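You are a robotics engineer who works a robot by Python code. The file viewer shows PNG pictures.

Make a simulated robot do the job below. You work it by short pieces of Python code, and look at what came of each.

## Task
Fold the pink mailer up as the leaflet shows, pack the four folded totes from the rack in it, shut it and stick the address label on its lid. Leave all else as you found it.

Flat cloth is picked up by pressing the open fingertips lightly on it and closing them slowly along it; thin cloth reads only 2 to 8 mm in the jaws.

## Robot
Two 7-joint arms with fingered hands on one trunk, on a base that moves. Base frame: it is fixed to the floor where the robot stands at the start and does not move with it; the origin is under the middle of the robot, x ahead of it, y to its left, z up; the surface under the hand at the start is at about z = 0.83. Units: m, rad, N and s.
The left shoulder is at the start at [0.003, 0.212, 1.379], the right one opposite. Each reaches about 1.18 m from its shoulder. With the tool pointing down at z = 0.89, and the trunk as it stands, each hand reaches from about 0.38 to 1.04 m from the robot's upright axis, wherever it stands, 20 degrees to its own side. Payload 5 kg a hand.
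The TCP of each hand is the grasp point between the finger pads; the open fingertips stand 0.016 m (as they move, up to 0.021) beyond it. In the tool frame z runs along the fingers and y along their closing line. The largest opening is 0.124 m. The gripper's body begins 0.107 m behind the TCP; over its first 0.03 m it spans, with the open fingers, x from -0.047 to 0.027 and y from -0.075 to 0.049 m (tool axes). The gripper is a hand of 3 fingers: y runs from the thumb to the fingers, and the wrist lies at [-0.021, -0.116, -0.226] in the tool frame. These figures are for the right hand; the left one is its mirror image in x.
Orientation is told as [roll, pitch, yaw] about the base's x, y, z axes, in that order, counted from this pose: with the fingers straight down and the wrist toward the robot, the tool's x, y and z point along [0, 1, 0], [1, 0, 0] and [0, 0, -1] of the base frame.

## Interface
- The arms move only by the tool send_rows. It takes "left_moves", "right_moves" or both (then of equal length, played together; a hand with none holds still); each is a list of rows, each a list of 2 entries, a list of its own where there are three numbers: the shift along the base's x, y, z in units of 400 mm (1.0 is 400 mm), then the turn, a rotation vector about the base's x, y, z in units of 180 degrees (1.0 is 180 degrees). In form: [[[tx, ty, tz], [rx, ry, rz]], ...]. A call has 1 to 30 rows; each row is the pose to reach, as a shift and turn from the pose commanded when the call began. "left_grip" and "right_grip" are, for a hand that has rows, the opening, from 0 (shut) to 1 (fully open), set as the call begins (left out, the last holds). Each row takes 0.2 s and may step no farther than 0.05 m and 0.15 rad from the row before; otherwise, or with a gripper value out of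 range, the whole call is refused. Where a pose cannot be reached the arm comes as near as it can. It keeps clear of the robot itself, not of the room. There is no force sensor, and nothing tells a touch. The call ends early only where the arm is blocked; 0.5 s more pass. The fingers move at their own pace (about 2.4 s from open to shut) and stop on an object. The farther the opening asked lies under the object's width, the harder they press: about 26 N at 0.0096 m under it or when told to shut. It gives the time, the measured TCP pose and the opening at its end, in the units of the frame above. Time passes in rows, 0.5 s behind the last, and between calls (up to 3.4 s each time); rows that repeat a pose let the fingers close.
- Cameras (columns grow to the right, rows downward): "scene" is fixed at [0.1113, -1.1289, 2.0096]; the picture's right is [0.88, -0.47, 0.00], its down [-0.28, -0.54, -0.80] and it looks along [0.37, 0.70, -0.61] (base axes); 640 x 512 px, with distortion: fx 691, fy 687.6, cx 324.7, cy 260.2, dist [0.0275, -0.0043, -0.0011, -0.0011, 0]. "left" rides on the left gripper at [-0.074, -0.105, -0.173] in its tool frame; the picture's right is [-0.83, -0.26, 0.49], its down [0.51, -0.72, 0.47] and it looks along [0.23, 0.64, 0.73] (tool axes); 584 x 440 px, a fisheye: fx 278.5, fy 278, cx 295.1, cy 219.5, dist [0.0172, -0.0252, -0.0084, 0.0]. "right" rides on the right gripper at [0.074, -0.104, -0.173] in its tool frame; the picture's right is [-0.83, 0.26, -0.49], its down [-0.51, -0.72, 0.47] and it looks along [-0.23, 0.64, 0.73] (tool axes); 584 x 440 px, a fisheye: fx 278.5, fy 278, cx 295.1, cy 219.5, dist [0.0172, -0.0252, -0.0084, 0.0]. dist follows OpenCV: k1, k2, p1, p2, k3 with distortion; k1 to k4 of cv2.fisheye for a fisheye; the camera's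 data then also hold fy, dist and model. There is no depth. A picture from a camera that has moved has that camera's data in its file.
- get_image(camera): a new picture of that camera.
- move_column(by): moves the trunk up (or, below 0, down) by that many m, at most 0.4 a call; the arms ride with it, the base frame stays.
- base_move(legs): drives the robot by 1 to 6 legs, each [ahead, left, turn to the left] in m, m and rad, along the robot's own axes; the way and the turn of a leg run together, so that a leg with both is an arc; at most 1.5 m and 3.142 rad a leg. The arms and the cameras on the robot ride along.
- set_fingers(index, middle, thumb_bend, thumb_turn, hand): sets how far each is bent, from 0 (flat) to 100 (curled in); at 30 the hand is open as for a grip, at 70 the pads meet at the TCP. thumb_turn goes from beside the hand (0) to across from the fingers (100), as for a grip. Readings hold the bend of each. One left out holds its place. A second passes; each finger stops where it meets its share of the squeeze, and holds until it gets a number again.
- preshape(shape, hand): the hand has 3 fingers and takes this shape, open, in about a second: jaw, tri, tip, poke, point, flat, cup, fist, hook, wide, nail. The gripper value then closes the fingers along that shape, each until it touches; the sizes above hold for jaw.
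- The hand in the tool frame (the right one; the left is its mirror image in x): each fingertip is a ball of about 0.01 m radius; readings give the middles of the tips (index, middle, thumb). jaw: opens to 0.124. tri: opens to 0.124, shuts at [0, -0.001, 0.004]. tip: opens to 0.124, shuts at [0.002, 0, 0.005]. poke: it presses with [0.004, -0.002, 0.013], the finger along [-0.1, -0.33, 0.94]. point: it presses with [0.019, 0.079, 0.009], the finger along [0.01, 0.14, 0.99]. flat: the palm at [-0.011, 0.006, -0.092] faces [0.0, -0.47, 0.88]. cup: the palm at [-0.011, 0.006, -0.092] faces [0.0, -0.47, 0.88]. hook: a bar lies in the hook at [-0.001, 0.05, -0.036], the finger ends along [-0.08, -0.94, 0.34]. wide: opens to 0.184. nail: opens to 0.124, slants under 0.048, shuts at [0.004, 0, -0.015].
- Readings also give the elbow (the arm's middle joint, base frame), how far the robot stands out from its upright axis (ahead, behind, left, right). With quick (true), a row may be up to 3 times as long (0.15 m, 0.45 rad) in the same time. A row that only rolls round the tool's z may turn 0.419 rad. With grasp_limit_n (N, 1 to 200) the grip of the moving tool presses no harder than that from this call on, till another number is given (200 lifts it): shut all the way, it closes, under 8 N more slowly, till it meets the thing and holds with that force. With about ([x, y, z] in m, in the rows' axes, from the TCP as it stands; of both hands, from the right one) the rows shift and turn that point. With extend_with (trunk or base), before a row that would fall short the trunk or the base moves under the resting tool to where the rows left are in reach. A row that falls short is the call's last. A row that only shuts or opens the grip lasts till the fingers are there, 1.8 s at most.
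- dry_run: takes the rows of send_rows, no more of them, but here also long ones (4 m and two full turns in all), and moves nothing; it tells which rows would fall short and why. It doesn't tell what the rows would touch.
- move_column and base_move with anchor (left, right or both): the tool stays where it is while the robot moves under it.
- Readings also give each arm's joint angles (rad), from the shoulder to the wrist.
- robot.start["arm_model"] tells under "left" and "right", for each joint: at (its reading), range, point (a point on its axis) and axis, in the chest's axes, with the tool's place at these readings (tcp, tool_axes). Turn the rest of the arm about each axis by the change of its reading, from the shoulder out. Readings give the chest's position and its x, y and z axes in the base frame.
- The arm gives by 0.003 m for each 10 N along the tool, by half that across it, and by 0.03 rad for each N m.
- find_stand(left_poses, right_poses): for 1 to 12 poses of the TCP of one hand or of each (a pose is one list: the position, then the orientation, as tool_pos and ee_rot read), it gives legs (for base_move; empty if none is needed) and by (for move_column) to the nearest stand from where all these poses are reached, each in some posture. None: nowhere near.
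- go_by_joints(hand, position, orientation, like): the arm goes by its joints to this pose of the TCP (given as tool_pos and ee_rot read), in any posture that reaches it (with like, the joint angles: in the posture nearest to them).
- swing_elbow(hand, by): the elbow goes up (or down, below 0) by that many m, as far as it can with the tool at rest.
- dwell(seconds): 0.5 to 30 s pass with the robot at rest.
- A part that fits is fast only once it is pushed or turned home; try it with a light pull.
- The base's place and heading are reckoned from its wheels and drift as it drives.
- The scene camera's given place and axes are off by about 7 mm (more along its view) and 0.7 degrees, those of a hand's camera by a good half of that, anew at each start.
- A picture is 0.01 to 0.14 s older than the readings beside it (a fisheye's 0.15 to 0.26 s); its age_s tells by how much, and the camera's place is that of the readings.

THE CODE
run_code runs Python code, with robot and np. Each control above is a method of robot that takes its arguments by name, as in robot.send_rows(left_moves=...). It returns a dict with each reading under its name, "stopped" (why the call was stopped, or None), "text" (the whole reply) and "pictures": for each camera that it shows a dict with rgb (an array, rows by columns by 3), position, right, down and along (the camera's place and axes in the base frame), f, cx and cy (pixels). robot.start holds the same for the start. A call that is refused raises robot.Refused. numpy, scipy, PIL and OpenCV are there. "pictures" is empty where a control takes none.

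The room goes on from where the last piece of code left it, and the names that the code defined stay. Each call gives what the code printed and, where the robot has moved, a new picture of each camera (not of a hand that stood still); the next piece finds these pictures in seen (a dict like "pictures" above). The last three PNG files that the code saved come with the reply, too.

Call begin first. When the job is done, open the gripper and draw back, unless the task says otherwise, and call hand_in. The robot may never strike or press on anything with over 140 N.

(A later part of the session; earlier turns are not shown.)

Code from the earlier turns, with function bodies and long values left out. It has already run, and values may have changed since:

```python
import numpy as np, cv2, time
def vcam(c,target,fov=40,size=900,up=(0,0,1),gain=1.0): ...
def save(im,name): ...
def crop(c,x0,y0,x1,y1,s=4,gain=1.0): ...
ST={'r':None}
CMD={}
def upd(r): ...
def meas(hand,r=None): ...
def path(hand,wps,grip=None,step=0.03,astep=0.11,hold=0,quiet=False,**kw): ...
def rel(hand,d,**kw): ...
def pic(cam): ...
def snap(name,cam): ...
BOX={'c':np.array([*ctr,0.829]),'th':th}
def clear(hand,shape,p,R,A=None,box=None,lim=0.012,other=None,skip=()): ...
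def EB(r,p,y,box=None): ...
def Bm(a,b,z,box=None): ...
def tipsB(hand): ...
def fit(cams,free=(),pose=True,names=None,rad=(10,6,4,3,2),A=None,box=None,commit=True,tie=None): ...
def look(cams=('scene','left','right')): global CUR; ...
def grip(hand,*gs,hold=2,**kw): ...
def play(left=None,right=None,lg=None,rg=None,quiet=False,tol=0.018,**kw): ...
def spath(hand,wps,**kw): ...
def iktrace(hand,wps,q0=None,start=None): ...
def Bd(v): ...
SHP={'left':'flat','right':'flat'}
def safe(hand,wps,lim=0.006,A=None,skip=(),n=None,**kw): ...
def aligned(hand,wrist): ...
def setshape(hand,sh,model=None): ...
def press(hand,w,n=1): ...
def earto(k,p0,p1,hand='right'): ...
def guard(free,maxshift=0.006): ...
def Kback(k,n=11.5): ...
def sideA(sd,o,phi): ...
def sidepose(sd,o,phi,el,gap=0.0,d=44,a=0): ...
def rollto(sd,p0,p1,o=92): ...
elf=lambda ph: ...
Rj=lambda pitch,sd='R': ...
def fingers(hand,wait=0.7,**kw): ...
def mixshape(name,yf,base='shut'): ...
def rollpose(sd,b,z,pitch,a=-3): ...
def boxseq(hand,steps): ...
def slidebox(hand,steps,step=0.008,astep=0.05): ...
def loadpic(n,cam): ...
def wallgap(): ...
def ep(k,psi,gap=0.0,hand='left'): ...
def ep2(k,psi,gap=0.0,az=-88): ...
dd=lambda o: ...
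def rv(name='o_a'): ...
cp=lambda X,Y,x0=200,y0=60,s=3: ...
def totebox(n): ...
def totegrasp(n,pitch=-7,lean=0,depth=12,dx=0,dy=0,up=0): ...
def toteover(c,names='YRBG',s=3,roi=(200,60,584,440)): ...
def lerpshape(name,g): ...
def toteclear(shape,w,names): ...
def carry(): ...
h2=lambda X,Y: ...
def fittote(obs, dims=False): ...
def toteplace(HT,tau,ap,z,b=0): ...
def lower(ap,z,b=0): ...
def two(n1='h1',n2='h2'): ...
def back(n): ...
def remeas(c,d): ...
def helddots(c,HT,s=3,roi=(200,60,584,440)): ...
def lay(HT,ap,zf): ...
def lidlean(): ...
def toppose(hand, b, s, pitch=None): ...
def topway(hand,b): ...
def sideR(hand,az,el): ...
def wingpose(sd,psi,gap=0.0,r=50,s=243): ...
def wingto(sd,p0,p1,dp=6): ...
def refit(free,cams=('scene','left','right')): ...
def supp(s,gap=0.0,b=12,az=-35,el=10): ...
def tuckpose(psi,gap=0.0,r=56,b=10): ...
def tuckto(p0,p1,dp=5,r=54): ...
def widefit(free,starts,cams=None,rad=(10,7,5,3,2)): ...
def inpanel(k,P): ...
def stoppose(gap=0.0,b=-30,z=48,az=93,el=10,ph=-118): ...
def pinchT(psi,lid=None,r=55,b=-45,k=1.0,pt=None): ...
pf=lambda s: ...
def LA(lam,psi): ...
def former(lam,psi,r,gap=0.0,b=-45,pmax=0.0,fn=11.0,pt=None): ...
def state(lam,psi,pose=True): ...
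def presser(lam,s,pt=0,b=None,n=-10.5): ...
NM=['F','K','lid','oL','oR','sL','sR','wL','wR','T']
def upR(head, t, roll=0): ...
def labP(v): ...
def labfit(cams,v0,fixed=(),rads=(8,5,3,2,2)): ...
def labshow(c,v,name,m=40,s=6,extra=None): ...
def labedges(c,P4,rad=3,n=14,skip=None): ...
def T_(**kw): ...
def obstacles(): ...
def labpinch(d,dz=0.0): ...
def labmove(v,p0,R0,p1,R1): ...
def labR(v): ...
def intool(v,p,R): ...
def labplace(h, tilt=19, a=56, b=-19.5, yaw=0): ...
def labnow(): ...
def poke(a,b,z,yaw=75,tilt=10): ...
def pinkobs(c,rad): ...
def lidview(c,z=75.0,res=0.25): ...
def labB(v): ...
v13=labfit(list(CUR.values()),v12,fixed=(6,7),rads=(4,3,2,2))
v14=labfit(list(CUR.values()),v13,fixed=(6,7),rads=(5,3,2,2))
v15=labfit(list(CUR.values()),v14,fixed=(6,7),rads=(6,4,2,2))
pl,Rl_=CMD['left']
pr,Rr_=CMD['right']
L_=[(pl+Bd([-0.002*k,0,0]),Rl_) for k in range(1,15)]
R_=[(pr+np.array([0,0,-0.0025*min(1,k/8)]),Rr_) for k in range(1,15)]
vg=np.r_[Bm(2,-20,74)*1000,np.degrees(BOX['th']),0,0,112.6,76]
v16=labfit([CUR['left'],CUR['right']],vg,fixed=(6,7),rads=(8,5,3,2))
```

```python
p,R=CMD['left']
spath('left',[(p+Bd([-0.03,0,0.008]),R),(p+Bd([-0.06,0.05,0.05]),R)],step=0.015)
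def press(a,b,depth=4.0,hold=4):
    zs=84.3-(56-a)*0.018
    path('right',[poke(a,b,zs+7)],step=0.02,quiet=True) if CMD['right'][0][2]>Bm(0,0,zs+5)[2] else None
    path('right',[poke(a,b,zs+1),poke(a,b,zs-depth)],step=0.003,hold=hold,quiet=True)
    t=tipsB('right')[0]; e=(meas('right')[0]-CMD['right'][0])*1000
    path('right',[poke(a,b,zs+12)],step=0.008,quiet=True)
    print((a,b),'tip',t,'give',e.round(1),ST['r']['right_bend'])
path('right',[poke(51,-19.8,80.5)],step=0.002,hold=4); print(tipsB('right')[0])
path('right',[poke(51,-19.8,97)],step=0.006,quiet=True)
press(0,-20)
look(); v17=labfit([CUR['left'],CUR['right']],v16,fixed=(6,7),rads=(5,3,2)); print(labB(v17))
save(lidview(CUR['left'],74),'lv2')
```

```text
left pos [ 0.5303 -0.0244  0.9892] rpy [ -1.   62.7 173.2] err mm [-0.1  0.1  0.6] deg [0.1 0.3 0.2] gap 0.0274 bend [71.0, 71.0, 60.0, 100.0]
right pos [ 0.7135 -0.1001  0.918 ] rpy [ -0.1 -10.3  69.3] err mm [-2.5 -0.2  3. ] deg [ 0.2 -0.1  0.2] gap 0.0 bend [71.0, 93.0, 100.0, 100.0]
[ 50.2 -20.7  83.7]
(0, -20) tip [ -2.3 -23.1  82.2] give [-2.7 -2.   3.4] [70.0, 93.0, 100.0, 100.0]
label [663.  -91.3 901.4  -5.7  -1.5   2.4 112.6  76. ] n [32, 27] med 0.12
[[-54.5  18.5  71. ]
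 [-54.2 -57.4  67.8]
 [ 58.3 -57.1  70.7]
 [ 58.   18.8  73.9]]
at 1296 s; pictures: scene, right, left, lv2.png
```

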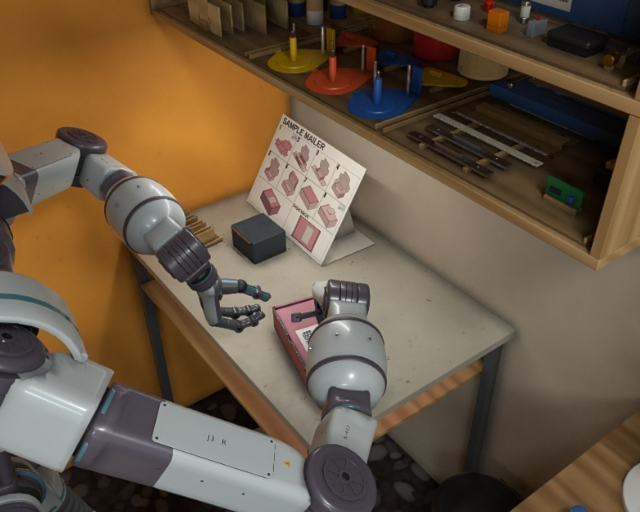

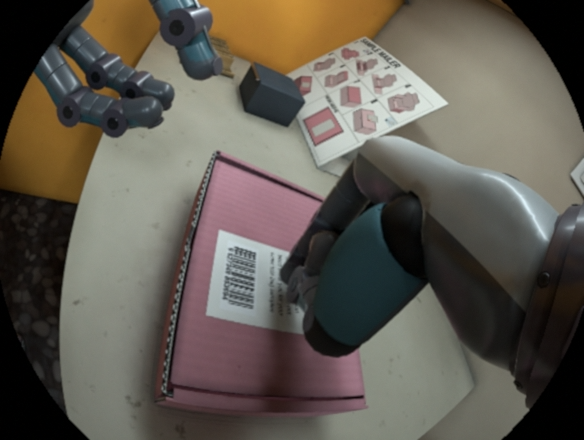

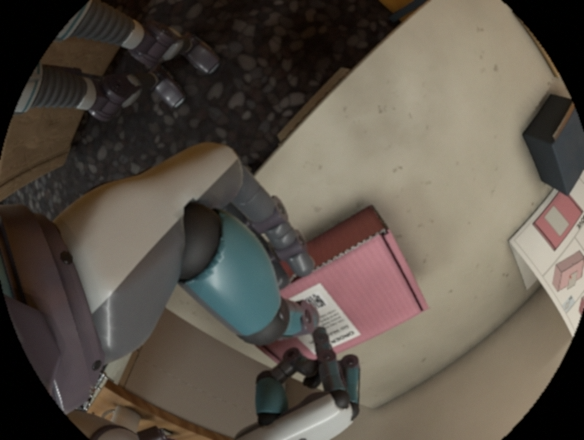

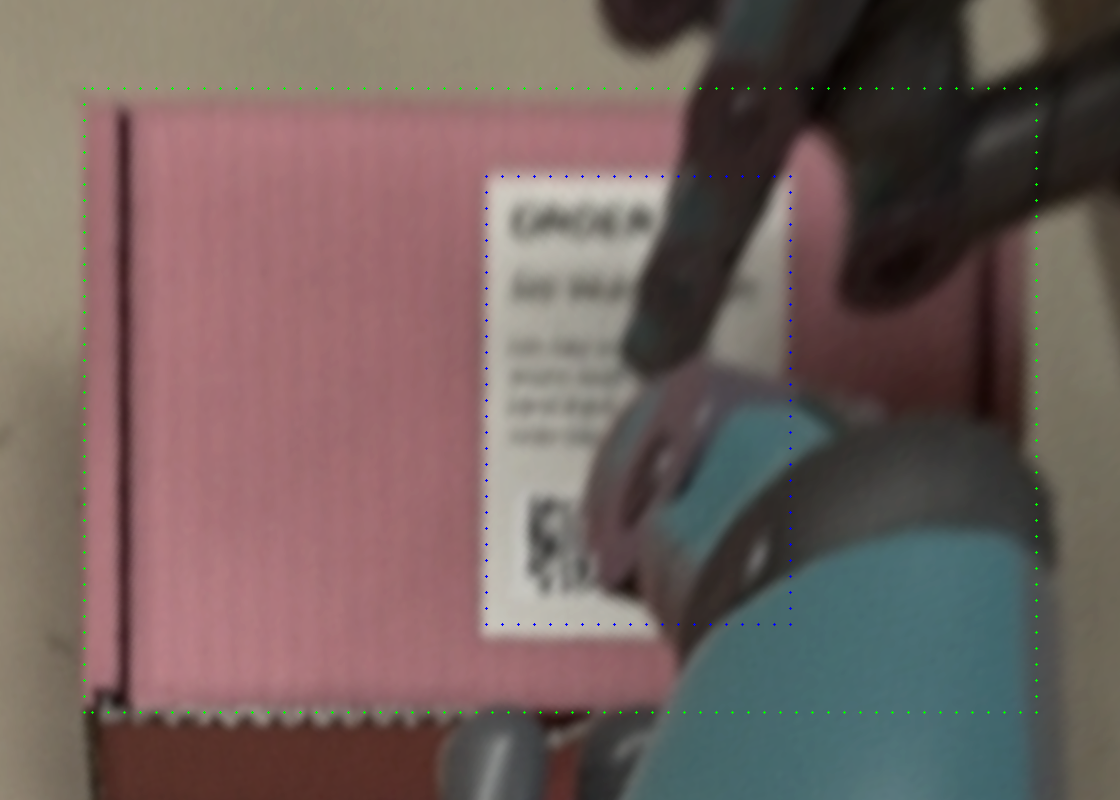

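```python
p,R=CMD['left']
safe('left',[(Bm(-110,130,200),upR(-10,25))],lim=0.01); wallgap()
for i,a in enumerate((-22,-45,24,47,1)):
    for b in ((-20,7,-47) if i%2==0 else (-47,-20,7)):
        press(a,b,depth=4.5,hold=3)
look(); v17=labfit([CUR['left'],CUR['right']],v16,fixed=(6,7),rads=(5,3,2)); print(labB(v17))
save(lidview(CUR['left'],74),'lv2')
```

```text
left pos [0.5652 0.0711 1.0308] rpy [  0.   64.9 169.9] err mm [-1.7  2.5  0.3] deg [ 0.   0.1 -0.1] gap 0.0274 bend [71.0, 71.0, 60.0, 100.0]
elbow [0.1952 0.4588 1.2983] wall gap 0.081
(-22, -20) tip [-21.3 -19.8  83.3] give [-0.9 -1.1  4.1] [71.0, 93.0, 100.0, 100.0]
(-22, 7) tip [-23.1   5.9  82.4] give [-1.5 -0.5  4.5] [71.0, 93.0, 100.0, 100.0]
(-22, -47) tip [-23.2 -48.5  83.5] give [-1.8 -0.9  5.3] [71.0, 93.0, 100.0, 100.0]
(-45, -47) tip [-47.  -48.5  81.6] give [-1.6 -1.1  3.7] [71.0, 93.0, 100.0, 100.0]
(-45, -20) tip [-47.5 -21.5  82.5] give [-2.  -0.5  4.2] [71.0, 93.0, 100.0, 100.0]
(-45, 7) tip [-45.8   6.   82.3] give [-0.5 -0.9  4. ] [71.0, 93.0, 100.0, 100.0]
(24, -20) tip [ 21.6 -21.1  84.9] give [-2.7 -0.2  4.9] [71.0, 93.0, 100.0, 100.0]
(24, 7) tip [23.  6. 84.] give [-1.  -0.1  4. ] [71.0, 93.0, 100.0, 100.0]
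(24, -47) tip [ 22.  -48.5  83.7] give [-1.8 -0.9  4.5] [71.0, 93.0, 100.0, 100.0]
(47, -47) tip [ 48.1 -47.6  85. ] give [ 0.  -0.9  4.9] [71.0, 93.0, 100.0, 100.0]
(47, -20) tip [ 44.3 -19.7  85. ] give [-1.9  0.7  4.9] [71.0, 93.0, 100.0, 100.0]
(47, 7) tip [47.2  5.2 84.6] give [ 0.7 -1.8  4.4] [71.0, 93.0, 100.0, 100.0]
(1, -20) tip [  0.3 -21.4  82. ] give [-0.5 -0.7  3.1] [71.0, 93.0, 100.0, 100.0]
(1, 7) tip [ 1.6  6.8 82.5] give [-1.  -0.8  3.2] [71.0, 93.0, 100.0, 100.0]
(1, -47) tip [  0.8 -47.   83.6] give [-1.7 -0.5  4.3] [71.0, 93.0, 100.0, 100.0]
label [659.9 -96.4 911.   -6.6  -2.9  -1.8 112.6  76. ] n [15, 27] med 0.15
[[-56.3  14.   76.4]
 [-57.4 -61.9  78.8]
 [ 55.1 -63.4  84.5]
 [ 56.2  12.6  82.1]]
at 1351 s; pictures: scene, right, left, lv2.png
```

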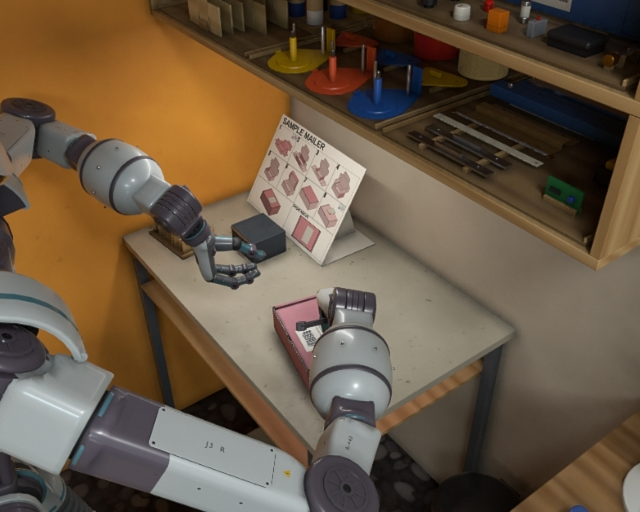

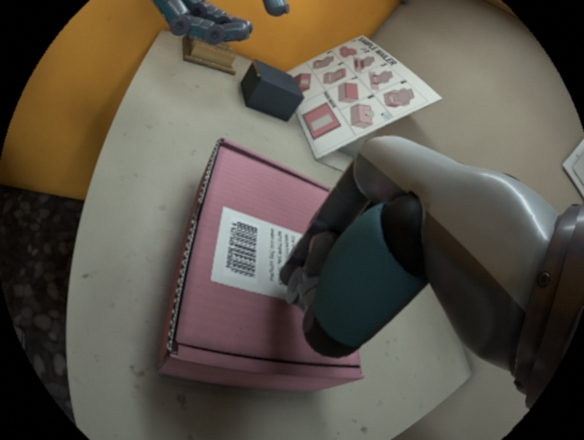

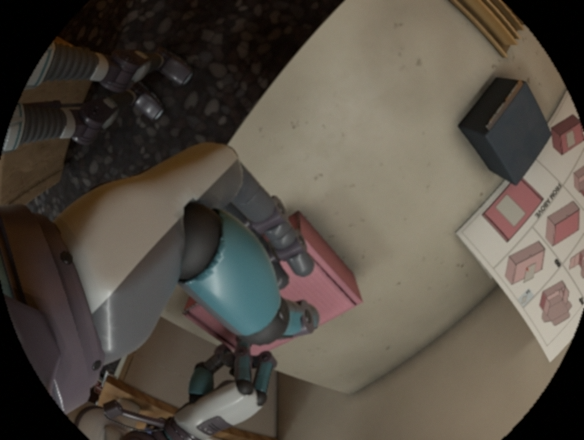

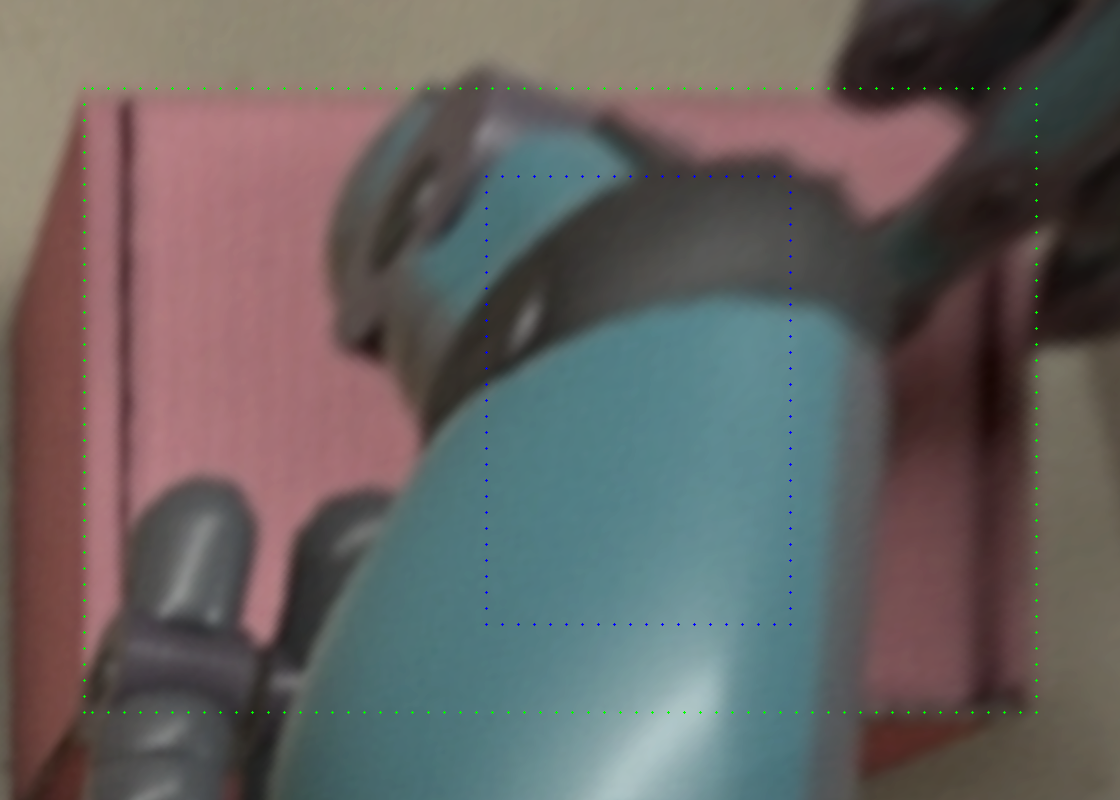

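```python
safe('right',[poke(20,-45,130),poke(85,-40,170)],lim=0.006)
c=snap('fin1','right')
fit([c],[],rad=(6,4,3,2),names=NM)
v18=labfit([c],v16,fixed=(2,6,7),rads=(5,3,2)); print(labB(v18))
save(lidview(c,73.5),'lv')
```

```text
right pos [ 0.7465 -0.1253  1.005 ] rpy [ 0.3 -9.9 69.2] err mm [-1.3 -1.9  0.5] deg [0.  0.3 0.1] gap 0.0 bend [71.0, 93.0, 100.0, 100.0]
fit: c [ 0.6651 -0.0748  0.8305] th -5.82 {} n 610 med px 0.27 shift [ 2.  -2.9  0. ]
label [664.4 -92.3 903.8  -6.6  -2.6   1.5 112.6  76. ] n [56] med 0.12
[[-54.7  21.3  71.7]
 [-55.6 -54.7  69.7]
 [ 56.9 -56.1  74.8]
 [ 57.8  19.8  76.8]]
at 1353 s; pictures: scene, right, lv.png
```

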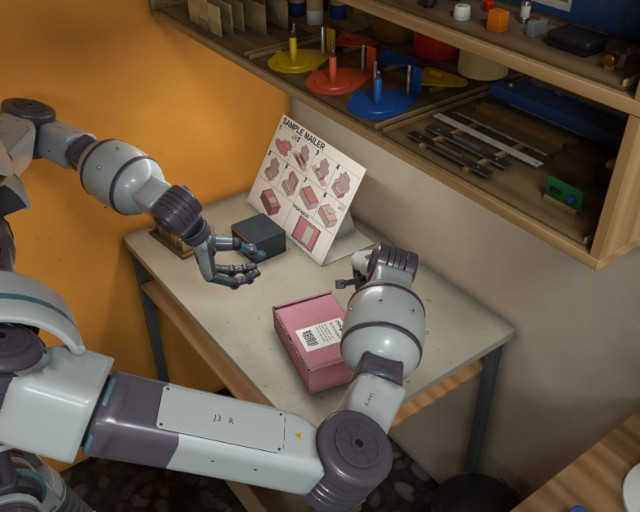

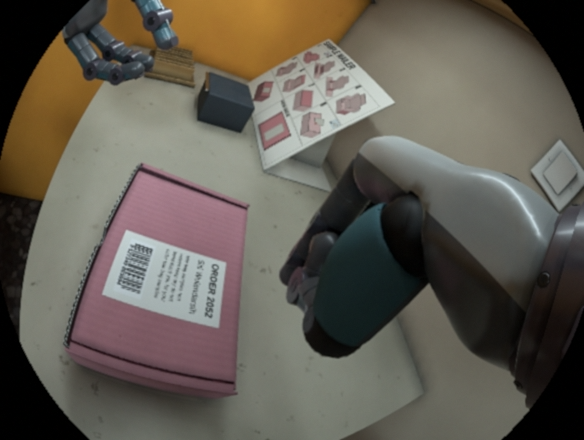

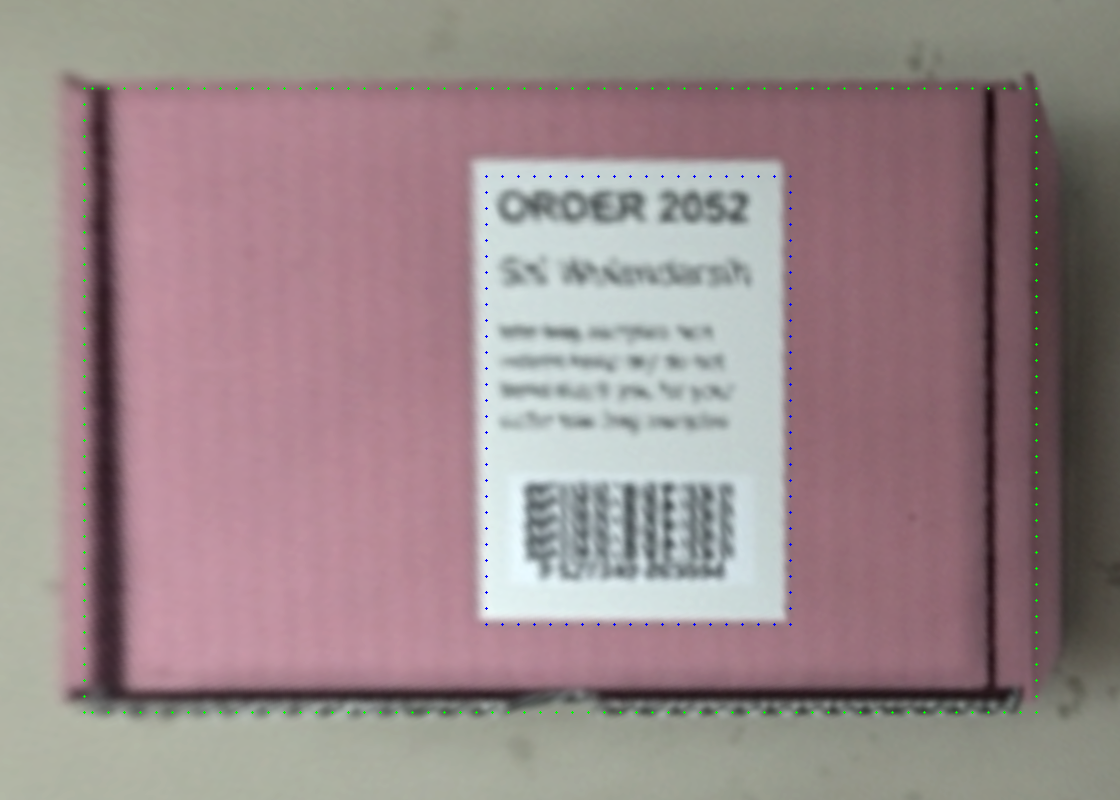

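```python
def relmeas(c):
    im=lidview(c,73.5).astype(np.float32); return im
B0=dict(BOX); c0=c
zs=84.3-(56-30)*0.018
path('right',[poke(40,-40,120),poke(30,-32,zs+6)],step=0.02,quiet=True)
path('right',[poke(30,-32,zs+1.5)],step=0.002,quiet=True); print(tipsB('right')[0])
path('right',[poke(30,-26,zs-0.5),poke(30,-20,zs-2.2)],step=0.0015,quiet=True); print(tipsB('right')[0],((meas('right')[0]-CMD['right'][0])*1000).round(1))
path('right',[poke(30,-20,zs+12)],step=0.006,quiet=True)
spath('right',[poke(45,-30,130),poke(85,-40,170)],quiet=True)
c=snap('fin2','right')
fit([c],[],rad=(10,6,4,3,2),names=NM)
v19=labfit([c],v18,fixed=(2,6,7),rads=(10,5,3,2)); print(labB(v19))
save(lidview(c,73.5),'lv')
```

```text
[ 30.4 -31.4  84.1]
[ 29.6 -20.7  85. ] [-0.7 -1.6  3.1]
fit: c [ 0.6634 -0.0758  0.8305] th -5.85 {} n 621 med px 0.41 shift [-1.7 -1.  -0. ]
label [664.7 -92.9 903.8  -5.9  -1.4   1.9 112.6  76. ] n [56] med 0.09
[[-53.2  21.1  73.1]
 [-53.2 -54.8  70.6]
 [ 59.4 -55.   73.4]
 [ 59.4  21.   75.9]]
at 1360 s; pictures: scene, lv.png
```

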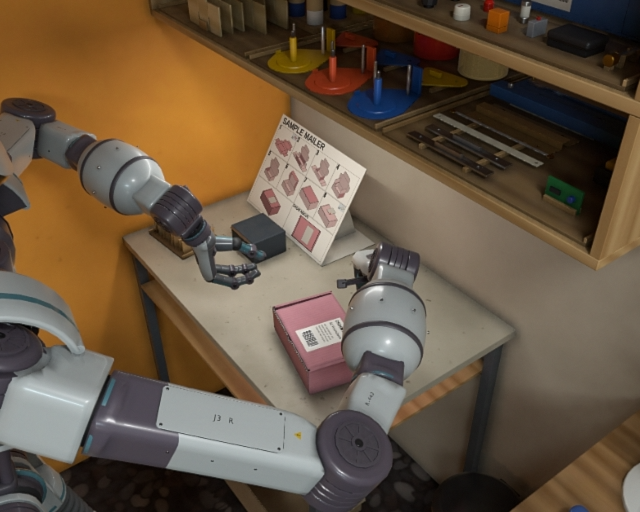

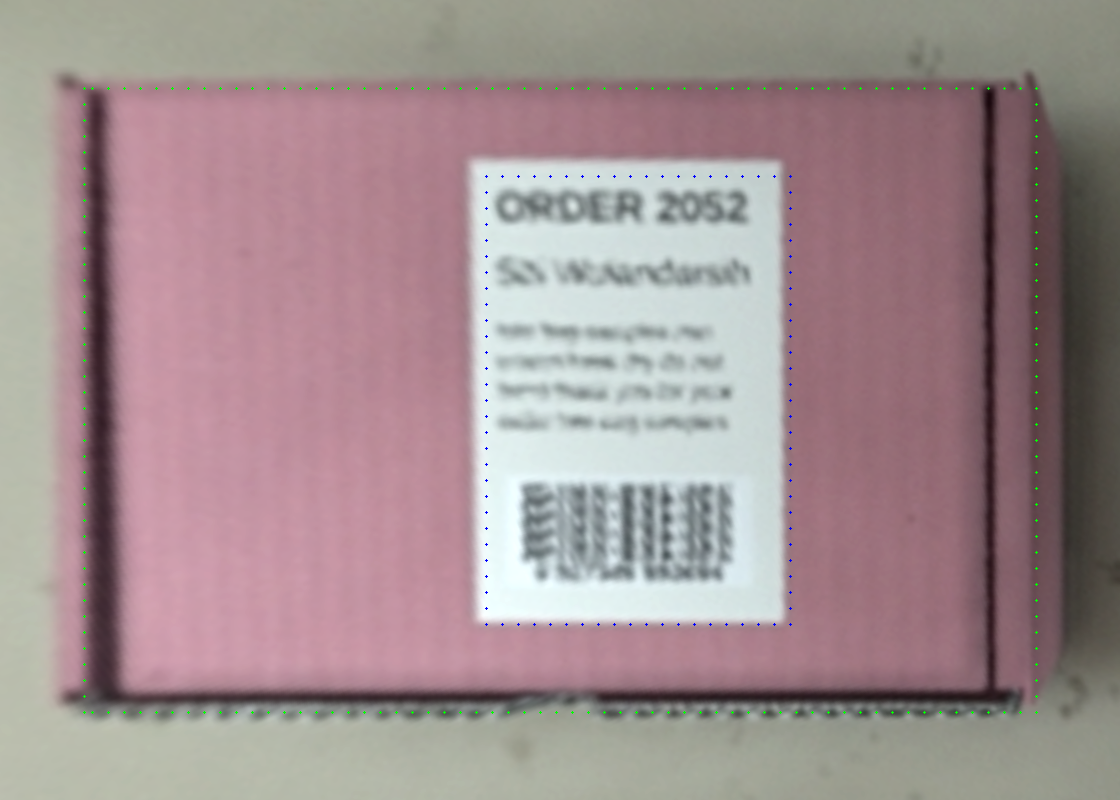

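```python
s0_=pic('scene')
path('right',[poke(20,-30,120),poke(-20,-20,zs+6)],step=0.02,quiet=True)
path('right',[poke(-20,-20,80.5)],step=0.002,hold=3,quiet=True); print(tipsB('right')[0],((meas('right')[0]-CMD['right'][0])*1000).round(1))
ca=snap('dr0','right')
path('right',[poke(-20,-29,80.5)],step=0.0015,hold=3,quiet=True); print(tipsB('right')[0],((meas('right')[0]-CMD['right'][0])*1000).round(1))
cb=snap('dr1','right')
path('right',[poke(-20,-29,97)],step=0.006,quiet=True)
spath('right',[poke(20,-35,130),poke(85,-40,170)],quiet=True)
c=snap('fin3','right'); s1_=pic('scene')
save(np.vstack([lidview(ca,73.5,0.4),lidview(cb,73.5,0.4)]),'drag')
save(lidview(c,73.5),'lv')
save(np.hstack([crop(s0_,255,280,355,400,5),crop(s1_,255,280,355,400,5)]),'sc')
```

```text
[-20.2 -19.9  83.3] [-1.7 -0.7  2.1]
[-21.8 -31.3  85. ] [-1.4 -1.1  2.3]
at 1368 s; pictures: scene, drag.png, lv.png, sc.png
```

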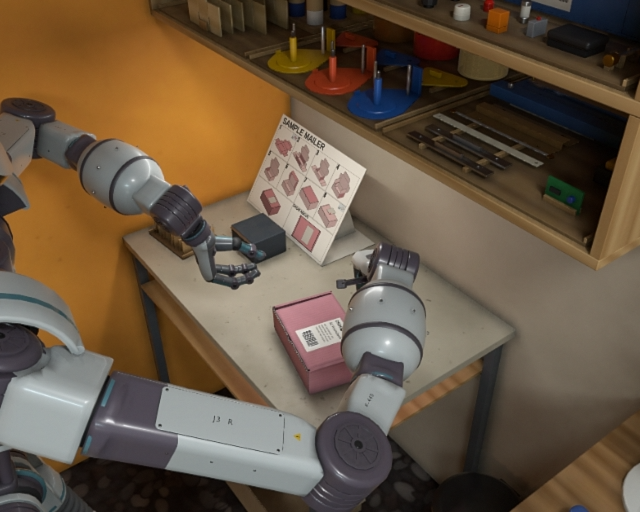

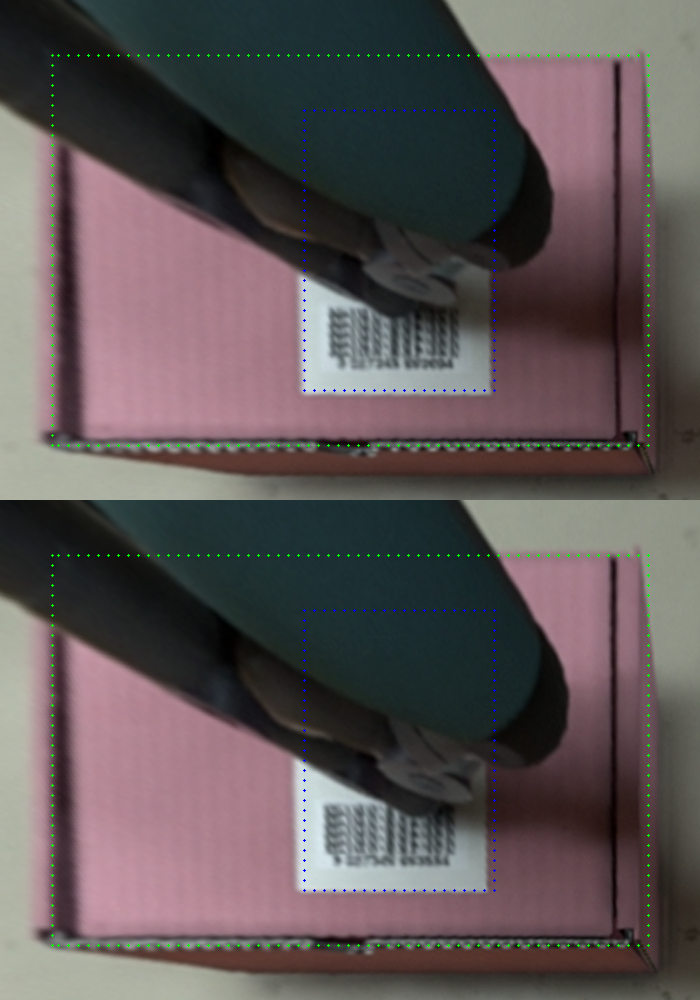

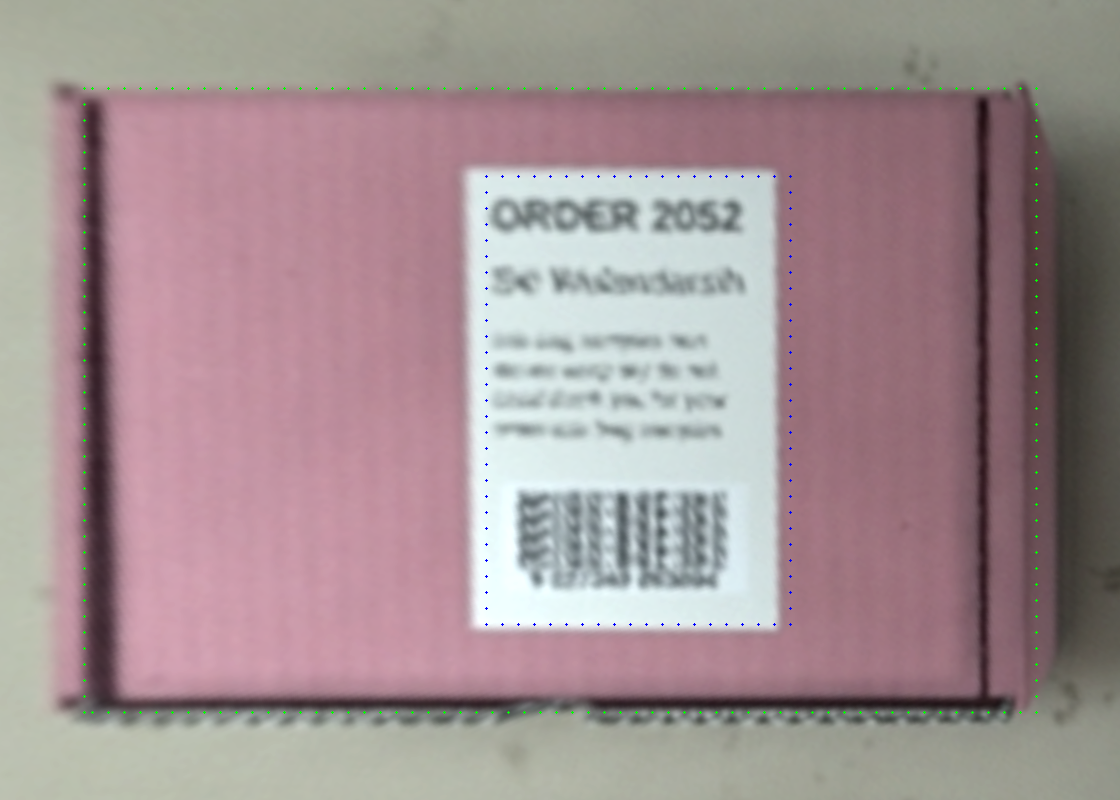

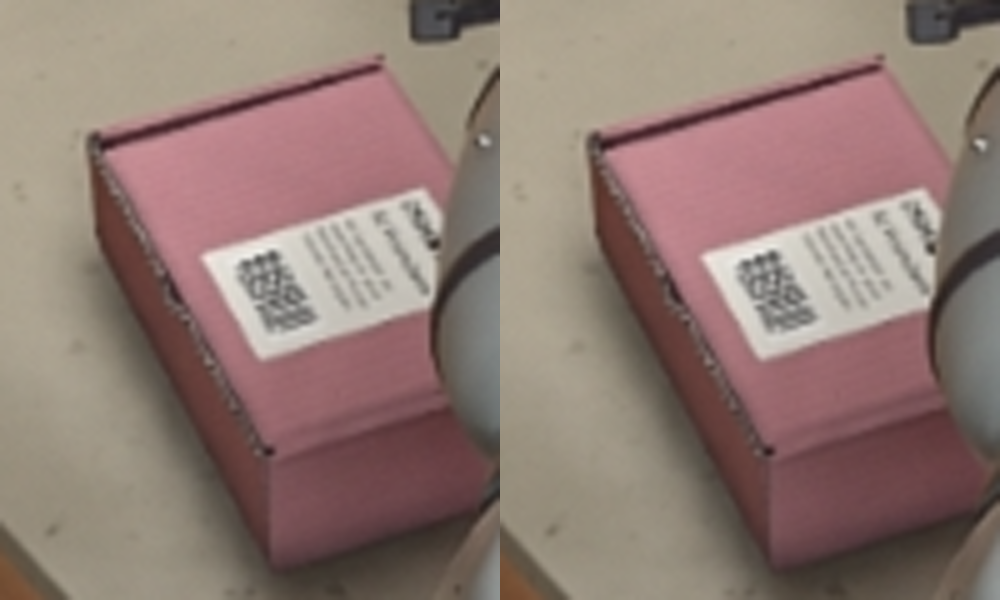

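```python
TL=32
print(clear('right','poke',*poke(0,-20,84,75,TL),lim=0.02))
safe('right',[poke(30,-35,130,75,TL),poke(-15,-20,92,75,TL)],lim=0.004,quiet=True)
s0_=pic('scene')
for z in (85,83,81,79.5):
    path('right',[poke(-15,-20,z,75,TL)],step=0.002,hold=1,quiet=True); print(z,tipsB('right')[0],((meas('right')[0]-CMD['right'][0])*1000).round(1))
ca=snap('dr0','right')
path('right',[poke(-15,-12,79.5,75,TL)],step=0.0015,hold=3,quiet=True); print(tipsB('right')[0],((meas('right')[0]-CMD['right'][0])*1000).round(1))
cb=snap('dr1','right')
path('right',[poke(-15,-12,97,75,TL)],step=0.006,quiet=True)
spath('right',[poke(20,-35,130,75,20),poke(85,-40,170)],quiet=True)
c=snap('fin3','right'); s1_=pic('scene')
save(np.vstack([lidview(ca,73.5,0.4),lidview(cb,73.5,0.4)]),'drag')
save(lidview(c,73.5),'lv')
```

```text
{'lid': (-0.0, 'index')}
85 [-15.7 -20.4  85.7] [-1.2 -1.6  0.5]
83 [-16.1 -19.4  84. ] [-1.5 -0.6  0.8]
81 [-16.  -20.   81.9] [-1.5 -1.2  0.7]
79.5 [-15.2 -23.1  80.4] [-1.3 -2.2 -0.5]
[-16.2 -14.   80.8] [-0.5 -1.7  0.9]
at 1377 s; pictures: scene, drag.png, lv.png
```

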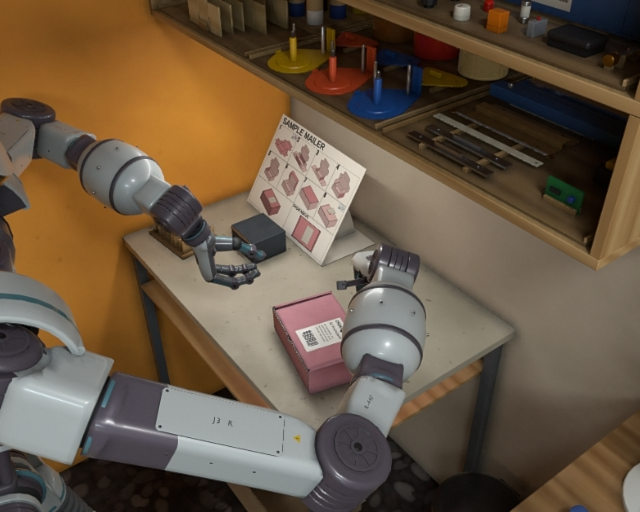

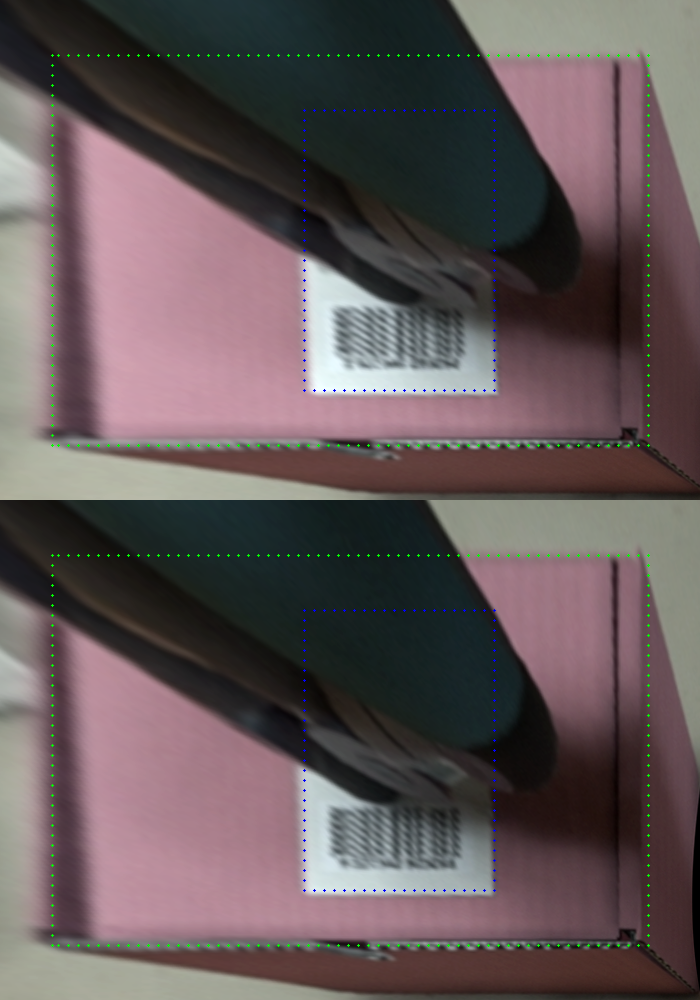

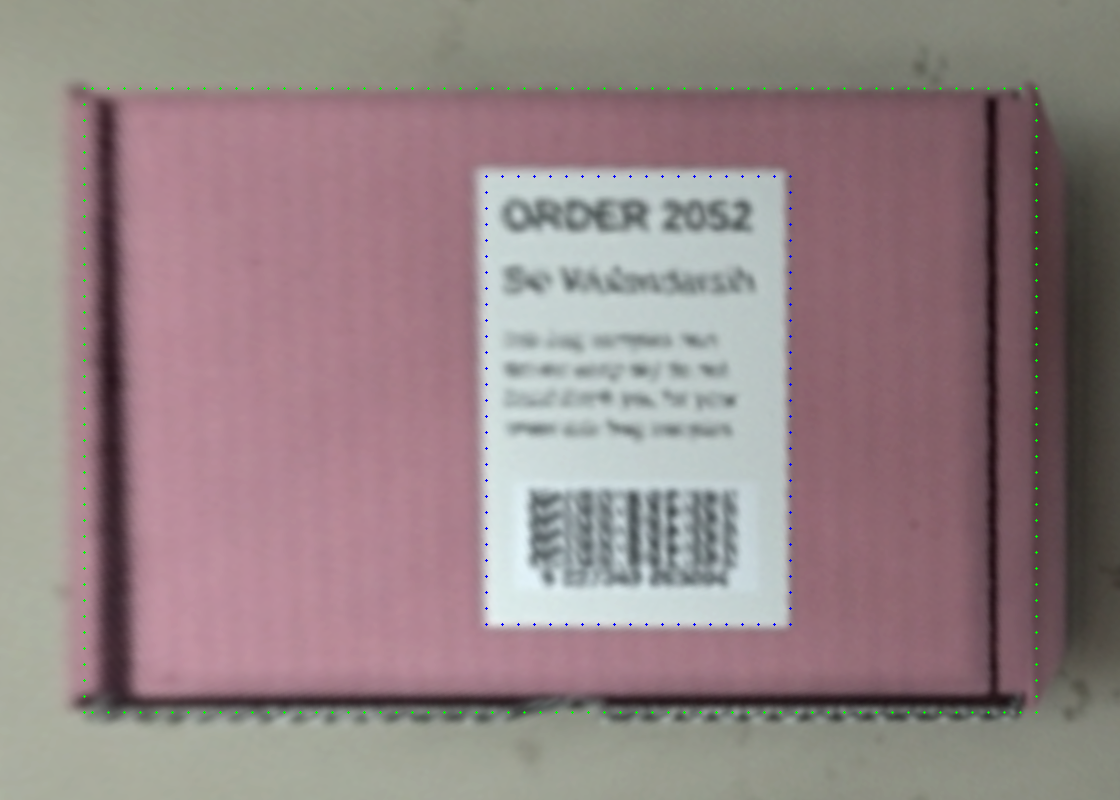

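```python
spath('right',[poke(30,-35,130,75,TL),poke(-15,-20,90,75,TL)],quiet=True)
s0_=pic('scene')
for z in (82,80,78.5,77,75.5,74):
    path('right',[poke(-15,-20,z,75,TL)],step=0.002,hold=2,quiet=True); t=tipsB('right')[0]; print(z,t,((meas('right')[0]-CMD['right'][0])*1000).round(1),ST['r']['right_fingertips'][0])
    if t[2]-z>3.2: break
ca=snap('dr0','right')
path('right',[poke(-15,-11,z,75,TL)],step=0.0015,hold=3,quiet=True); print(tipsB('right')[0],((meas('right')[0]-CMD['right'][0])*1000).round(1))
cb=snap('dr1','right')
path('right',[poke(-15,-11,97,75,TL)],step=0.006,quiet=True)
spath('right',[poke(20,-35,130,75,20),poke(85,-40,170)],quiet=True)
c=snap('fin4','right'); s1_=pic('scene')
save(np.vstack([lidview(ca,73.5,0.4),lidview(cb,73.5,0.4)]),'drag')
save(lidview(c,73.5),'lv')
save(np.hstack([crop(s0_,255,280,355,400,5),crop(s1_,255,280,355,400,5)]),'sc')
```

```text
82 [-15.8 -21.7  83.5] [-0.1 -1.4  1.1] [0.0058, 0.0004, 0.0036]
80 [-16.6 -22.   82. ] [-0.9 -1.6  1.6] [0.0058, 0.0004, 0.0036]
78.5 [-13.9 -19.5  80.4] [-0.4 -0.4  0.4] [0.0039, 0.0025, 0.0036]
77 [-14.1 -19.7  80.4] [-0.6 -0.6  1.9] [0.0039, 0.0025, 0.0036]
[-16.  -14.3  80. ] [-0.1 -1.5  2.6]
at 1388 s; pictures: scene, drag.png, lv.png, sc.png
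```

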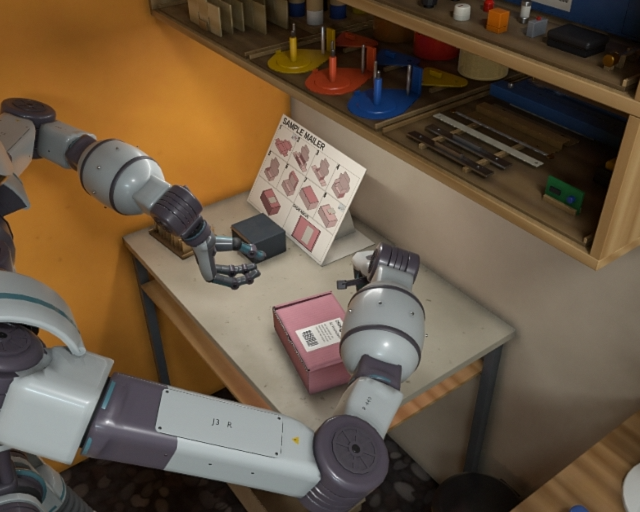

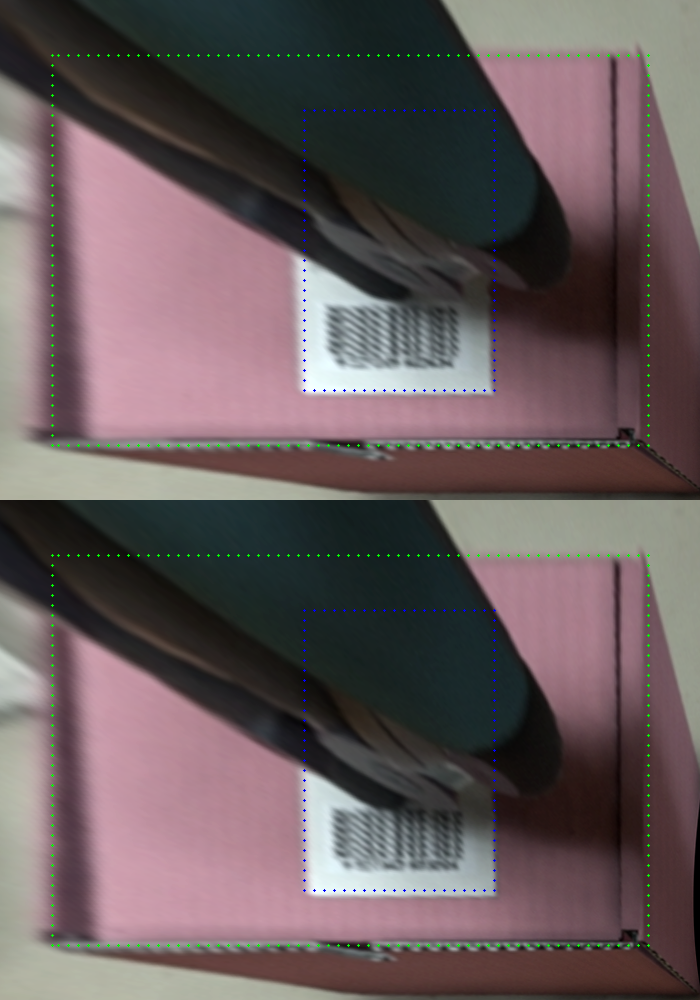

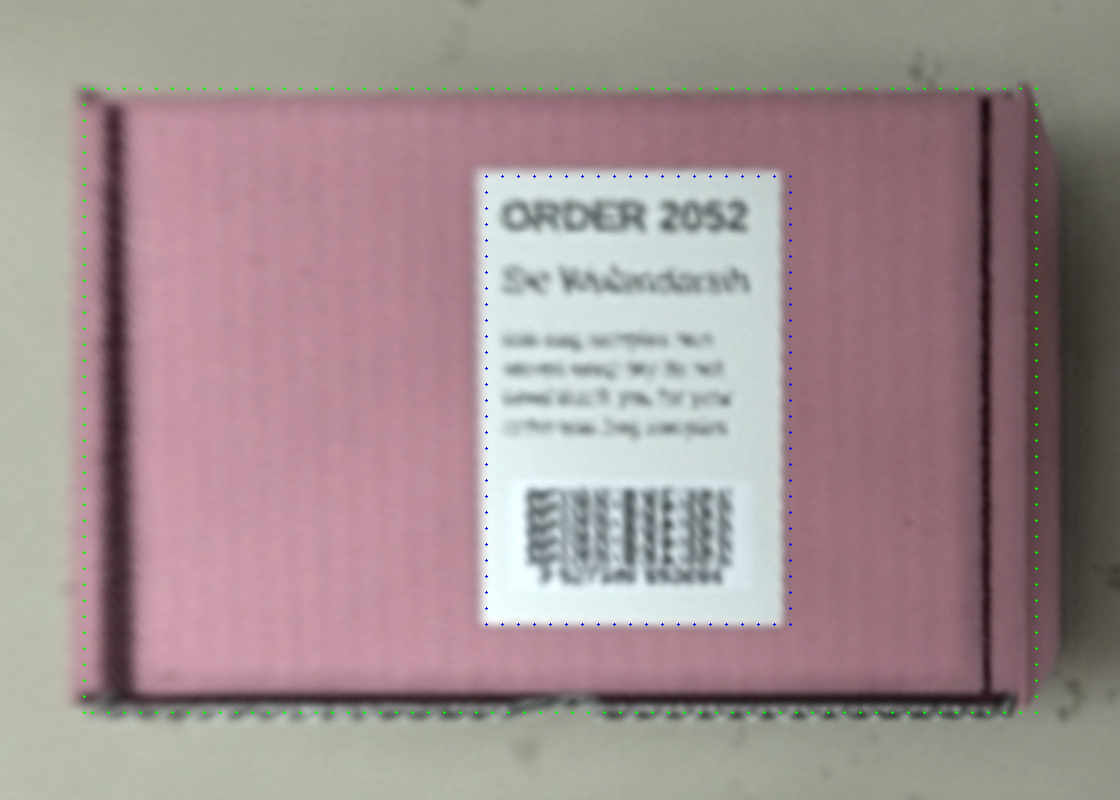

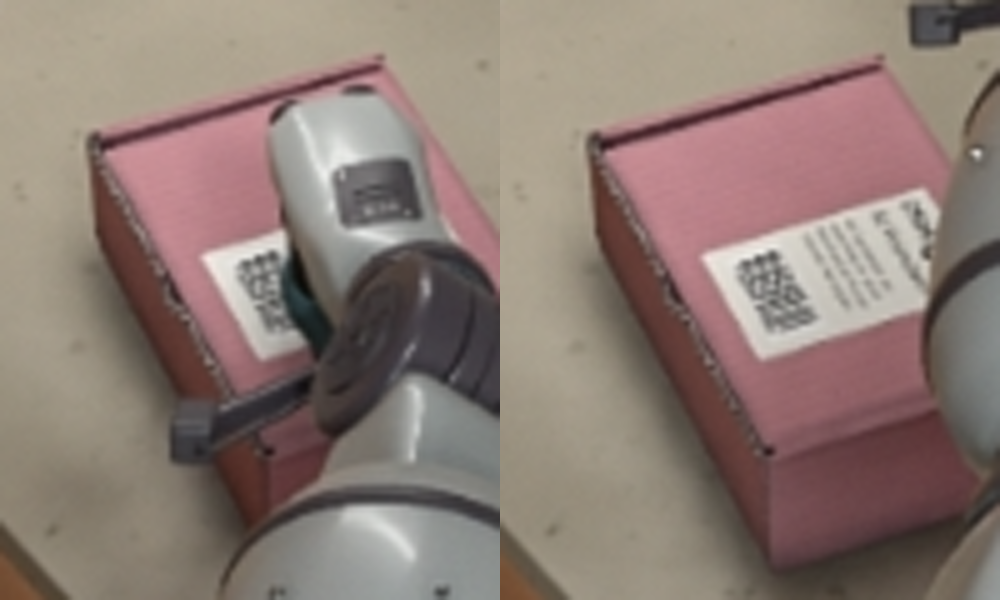

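```python
w=[poke(40,-150,220,60),(np.array([0.56,-0.40,1.10]),EB(10,-10,35))]
iktrace('right',w)
safe('right',w,lim=0.02)
setshape('right','jaw'); grip('right',1.0); SHP['right']='jaw'
safe('left',[(np.array([0.56,0.10,1.09]),upR(-10,25))],lim=0.02)
grip('left',0.6,1.0); SHP['left']='jaw'; wallgap()
upd(robot.dwell(seconds=30))
look(); fit(list(CUR.values()),['lid'],rad=(8,6,4,3,2),names=NM)
st=robot.start['pictures']['scene']['rgb']; now=CUR['scene']['rgb']
save(np.vstack([crop({'rgb':st},100,90,540,470,2,1.15),crop({'rgb':now},100,90,540,470,2,1.15)]),'cmp')
save(crop(CUR['scene'],260,280,385,400,8,1.15),'boxnow')
save(vcam(CUR['right'],Bm(0,0,45),fov=50,size=900,gain=1.2),'boxr')
print(ST['r']['text'])
```

```text
q [ 1.15  0.76 -1.12  1.86  1.19 -0.9   0.04] err 0.000 margin 0.65 elbow [ 0.35 -0.71  1.2 ] wrist [ 0.62 -0.37  1.26]
  q [ 0.97  1.28 -0.97  2.26  1.13 -0.8   0.54] err 0.000 margin 0.25 elbow [ 0.16 -0.86  1.28] wrist [ 0.46 -0.53  1.29]
right pos [ 0.5605 -0.403   1.1018] rpy [ 10.  -10.1  29.3] err mm [ 0.5 -3.   1.8] deg [ 0.1 -0.1  0.2] gap 0.0 bend [71.0, 93.0, 100.0, 100.0]
right jaw [30.0, 30.0, 33.0, 97.0] [[0.0088, 0.0715, 0.0046], [-0.016, 0.0718, 0.0051], [0.0007, -0.0719, 0.0017]]
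right gap 0.1186 [30.0, 30.0, 33.0, 97.0] [[0.0088, 0.0715, 0.0046], [-0.016, 0.0718, 0.0051], [0.0007, -0.0719, 0.0017]]
left pos [0.558  0.1004 1.0898] rpy [ -0.1  64.7 169.8] err mm [-2.   0.4 -0.2] deg [ 0.1  0.2 -0.2] gap 0.0274 bend [71.0, 71.0, 60.0, 100.0]
left gap 0.1232 [31.0, 30.0, 30.0, 97.0] [[-0.0094, 0.0694, 0.0054], [0.0151, 0.0711, 0.0047], [-0.0001, -0.0721, 0.0015]]
elbow [0.161  0.4751 1.3319] wall gap 0.060
fit: c [ 0.6628 -0.07    0.8305] th -5.57 {'lid': 93.3} n 1327 med px 0.25 shift [-0.6  5.7  0.3]
clock: 1429.1
left_tool_pos: [0.5597, 0.1009, 1.0888]
left_ee_rot: [-0.003, 1.133, 2.963]
left_finger_gap: 0.1232
left_shape: jaw
left_bend: [31.0, 30.0, 30.0, 97.0]
left_fingertips: [[-0.0094, 0.0694, 0.0054], [0.0151, 0.0711, 0.0047], [-0.0001, -0.0721, 0.0015]]
left_joint angles: [1.337, 1.347, -1.433, 2.409, 0.958, -1.199, -2.155]
left_elbow: [0.161, 0.4751, 1.3319]
right_tool_pos: [0.5607, -0.4018, 1.1022]
right_ee_rot: [0.175, -0.177, 0.512]
right_finger_gap: 0.1186
right_shape: jaw
right_bend: [30.0, 30.0, 33.0, 97.0]
right_fingertips: [[0.0088, 0.0715, 0.0046], [-0.016, 0.0718, 0.0051], [0.0007, -0.0719, 0.0017]]
right_joint angles: [0.958, 1.276, -0.956, 2.26, 1.141, -0.806, 0.525]
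right_elbow: [0.1585, -0.8568, 1.2817]
trunk travel left (down, up): [-0.562, 0.002]
robot x, y, heading: [0.0217, -0.1953, -0.005]
stands out: [0.634, 0.26, 0.75, 0.749]
chest position: [0.0038, -0.1945, 1.3802]
chest axes: [[0.9926, -0.0049, -0.1214], [0.005, 1.0, 0.0], [0.1214, -0.0006, 0.9926]]
at 1429 s; pictures: scene, right, left, cmp.png, boxnow.png, boxr.png
```

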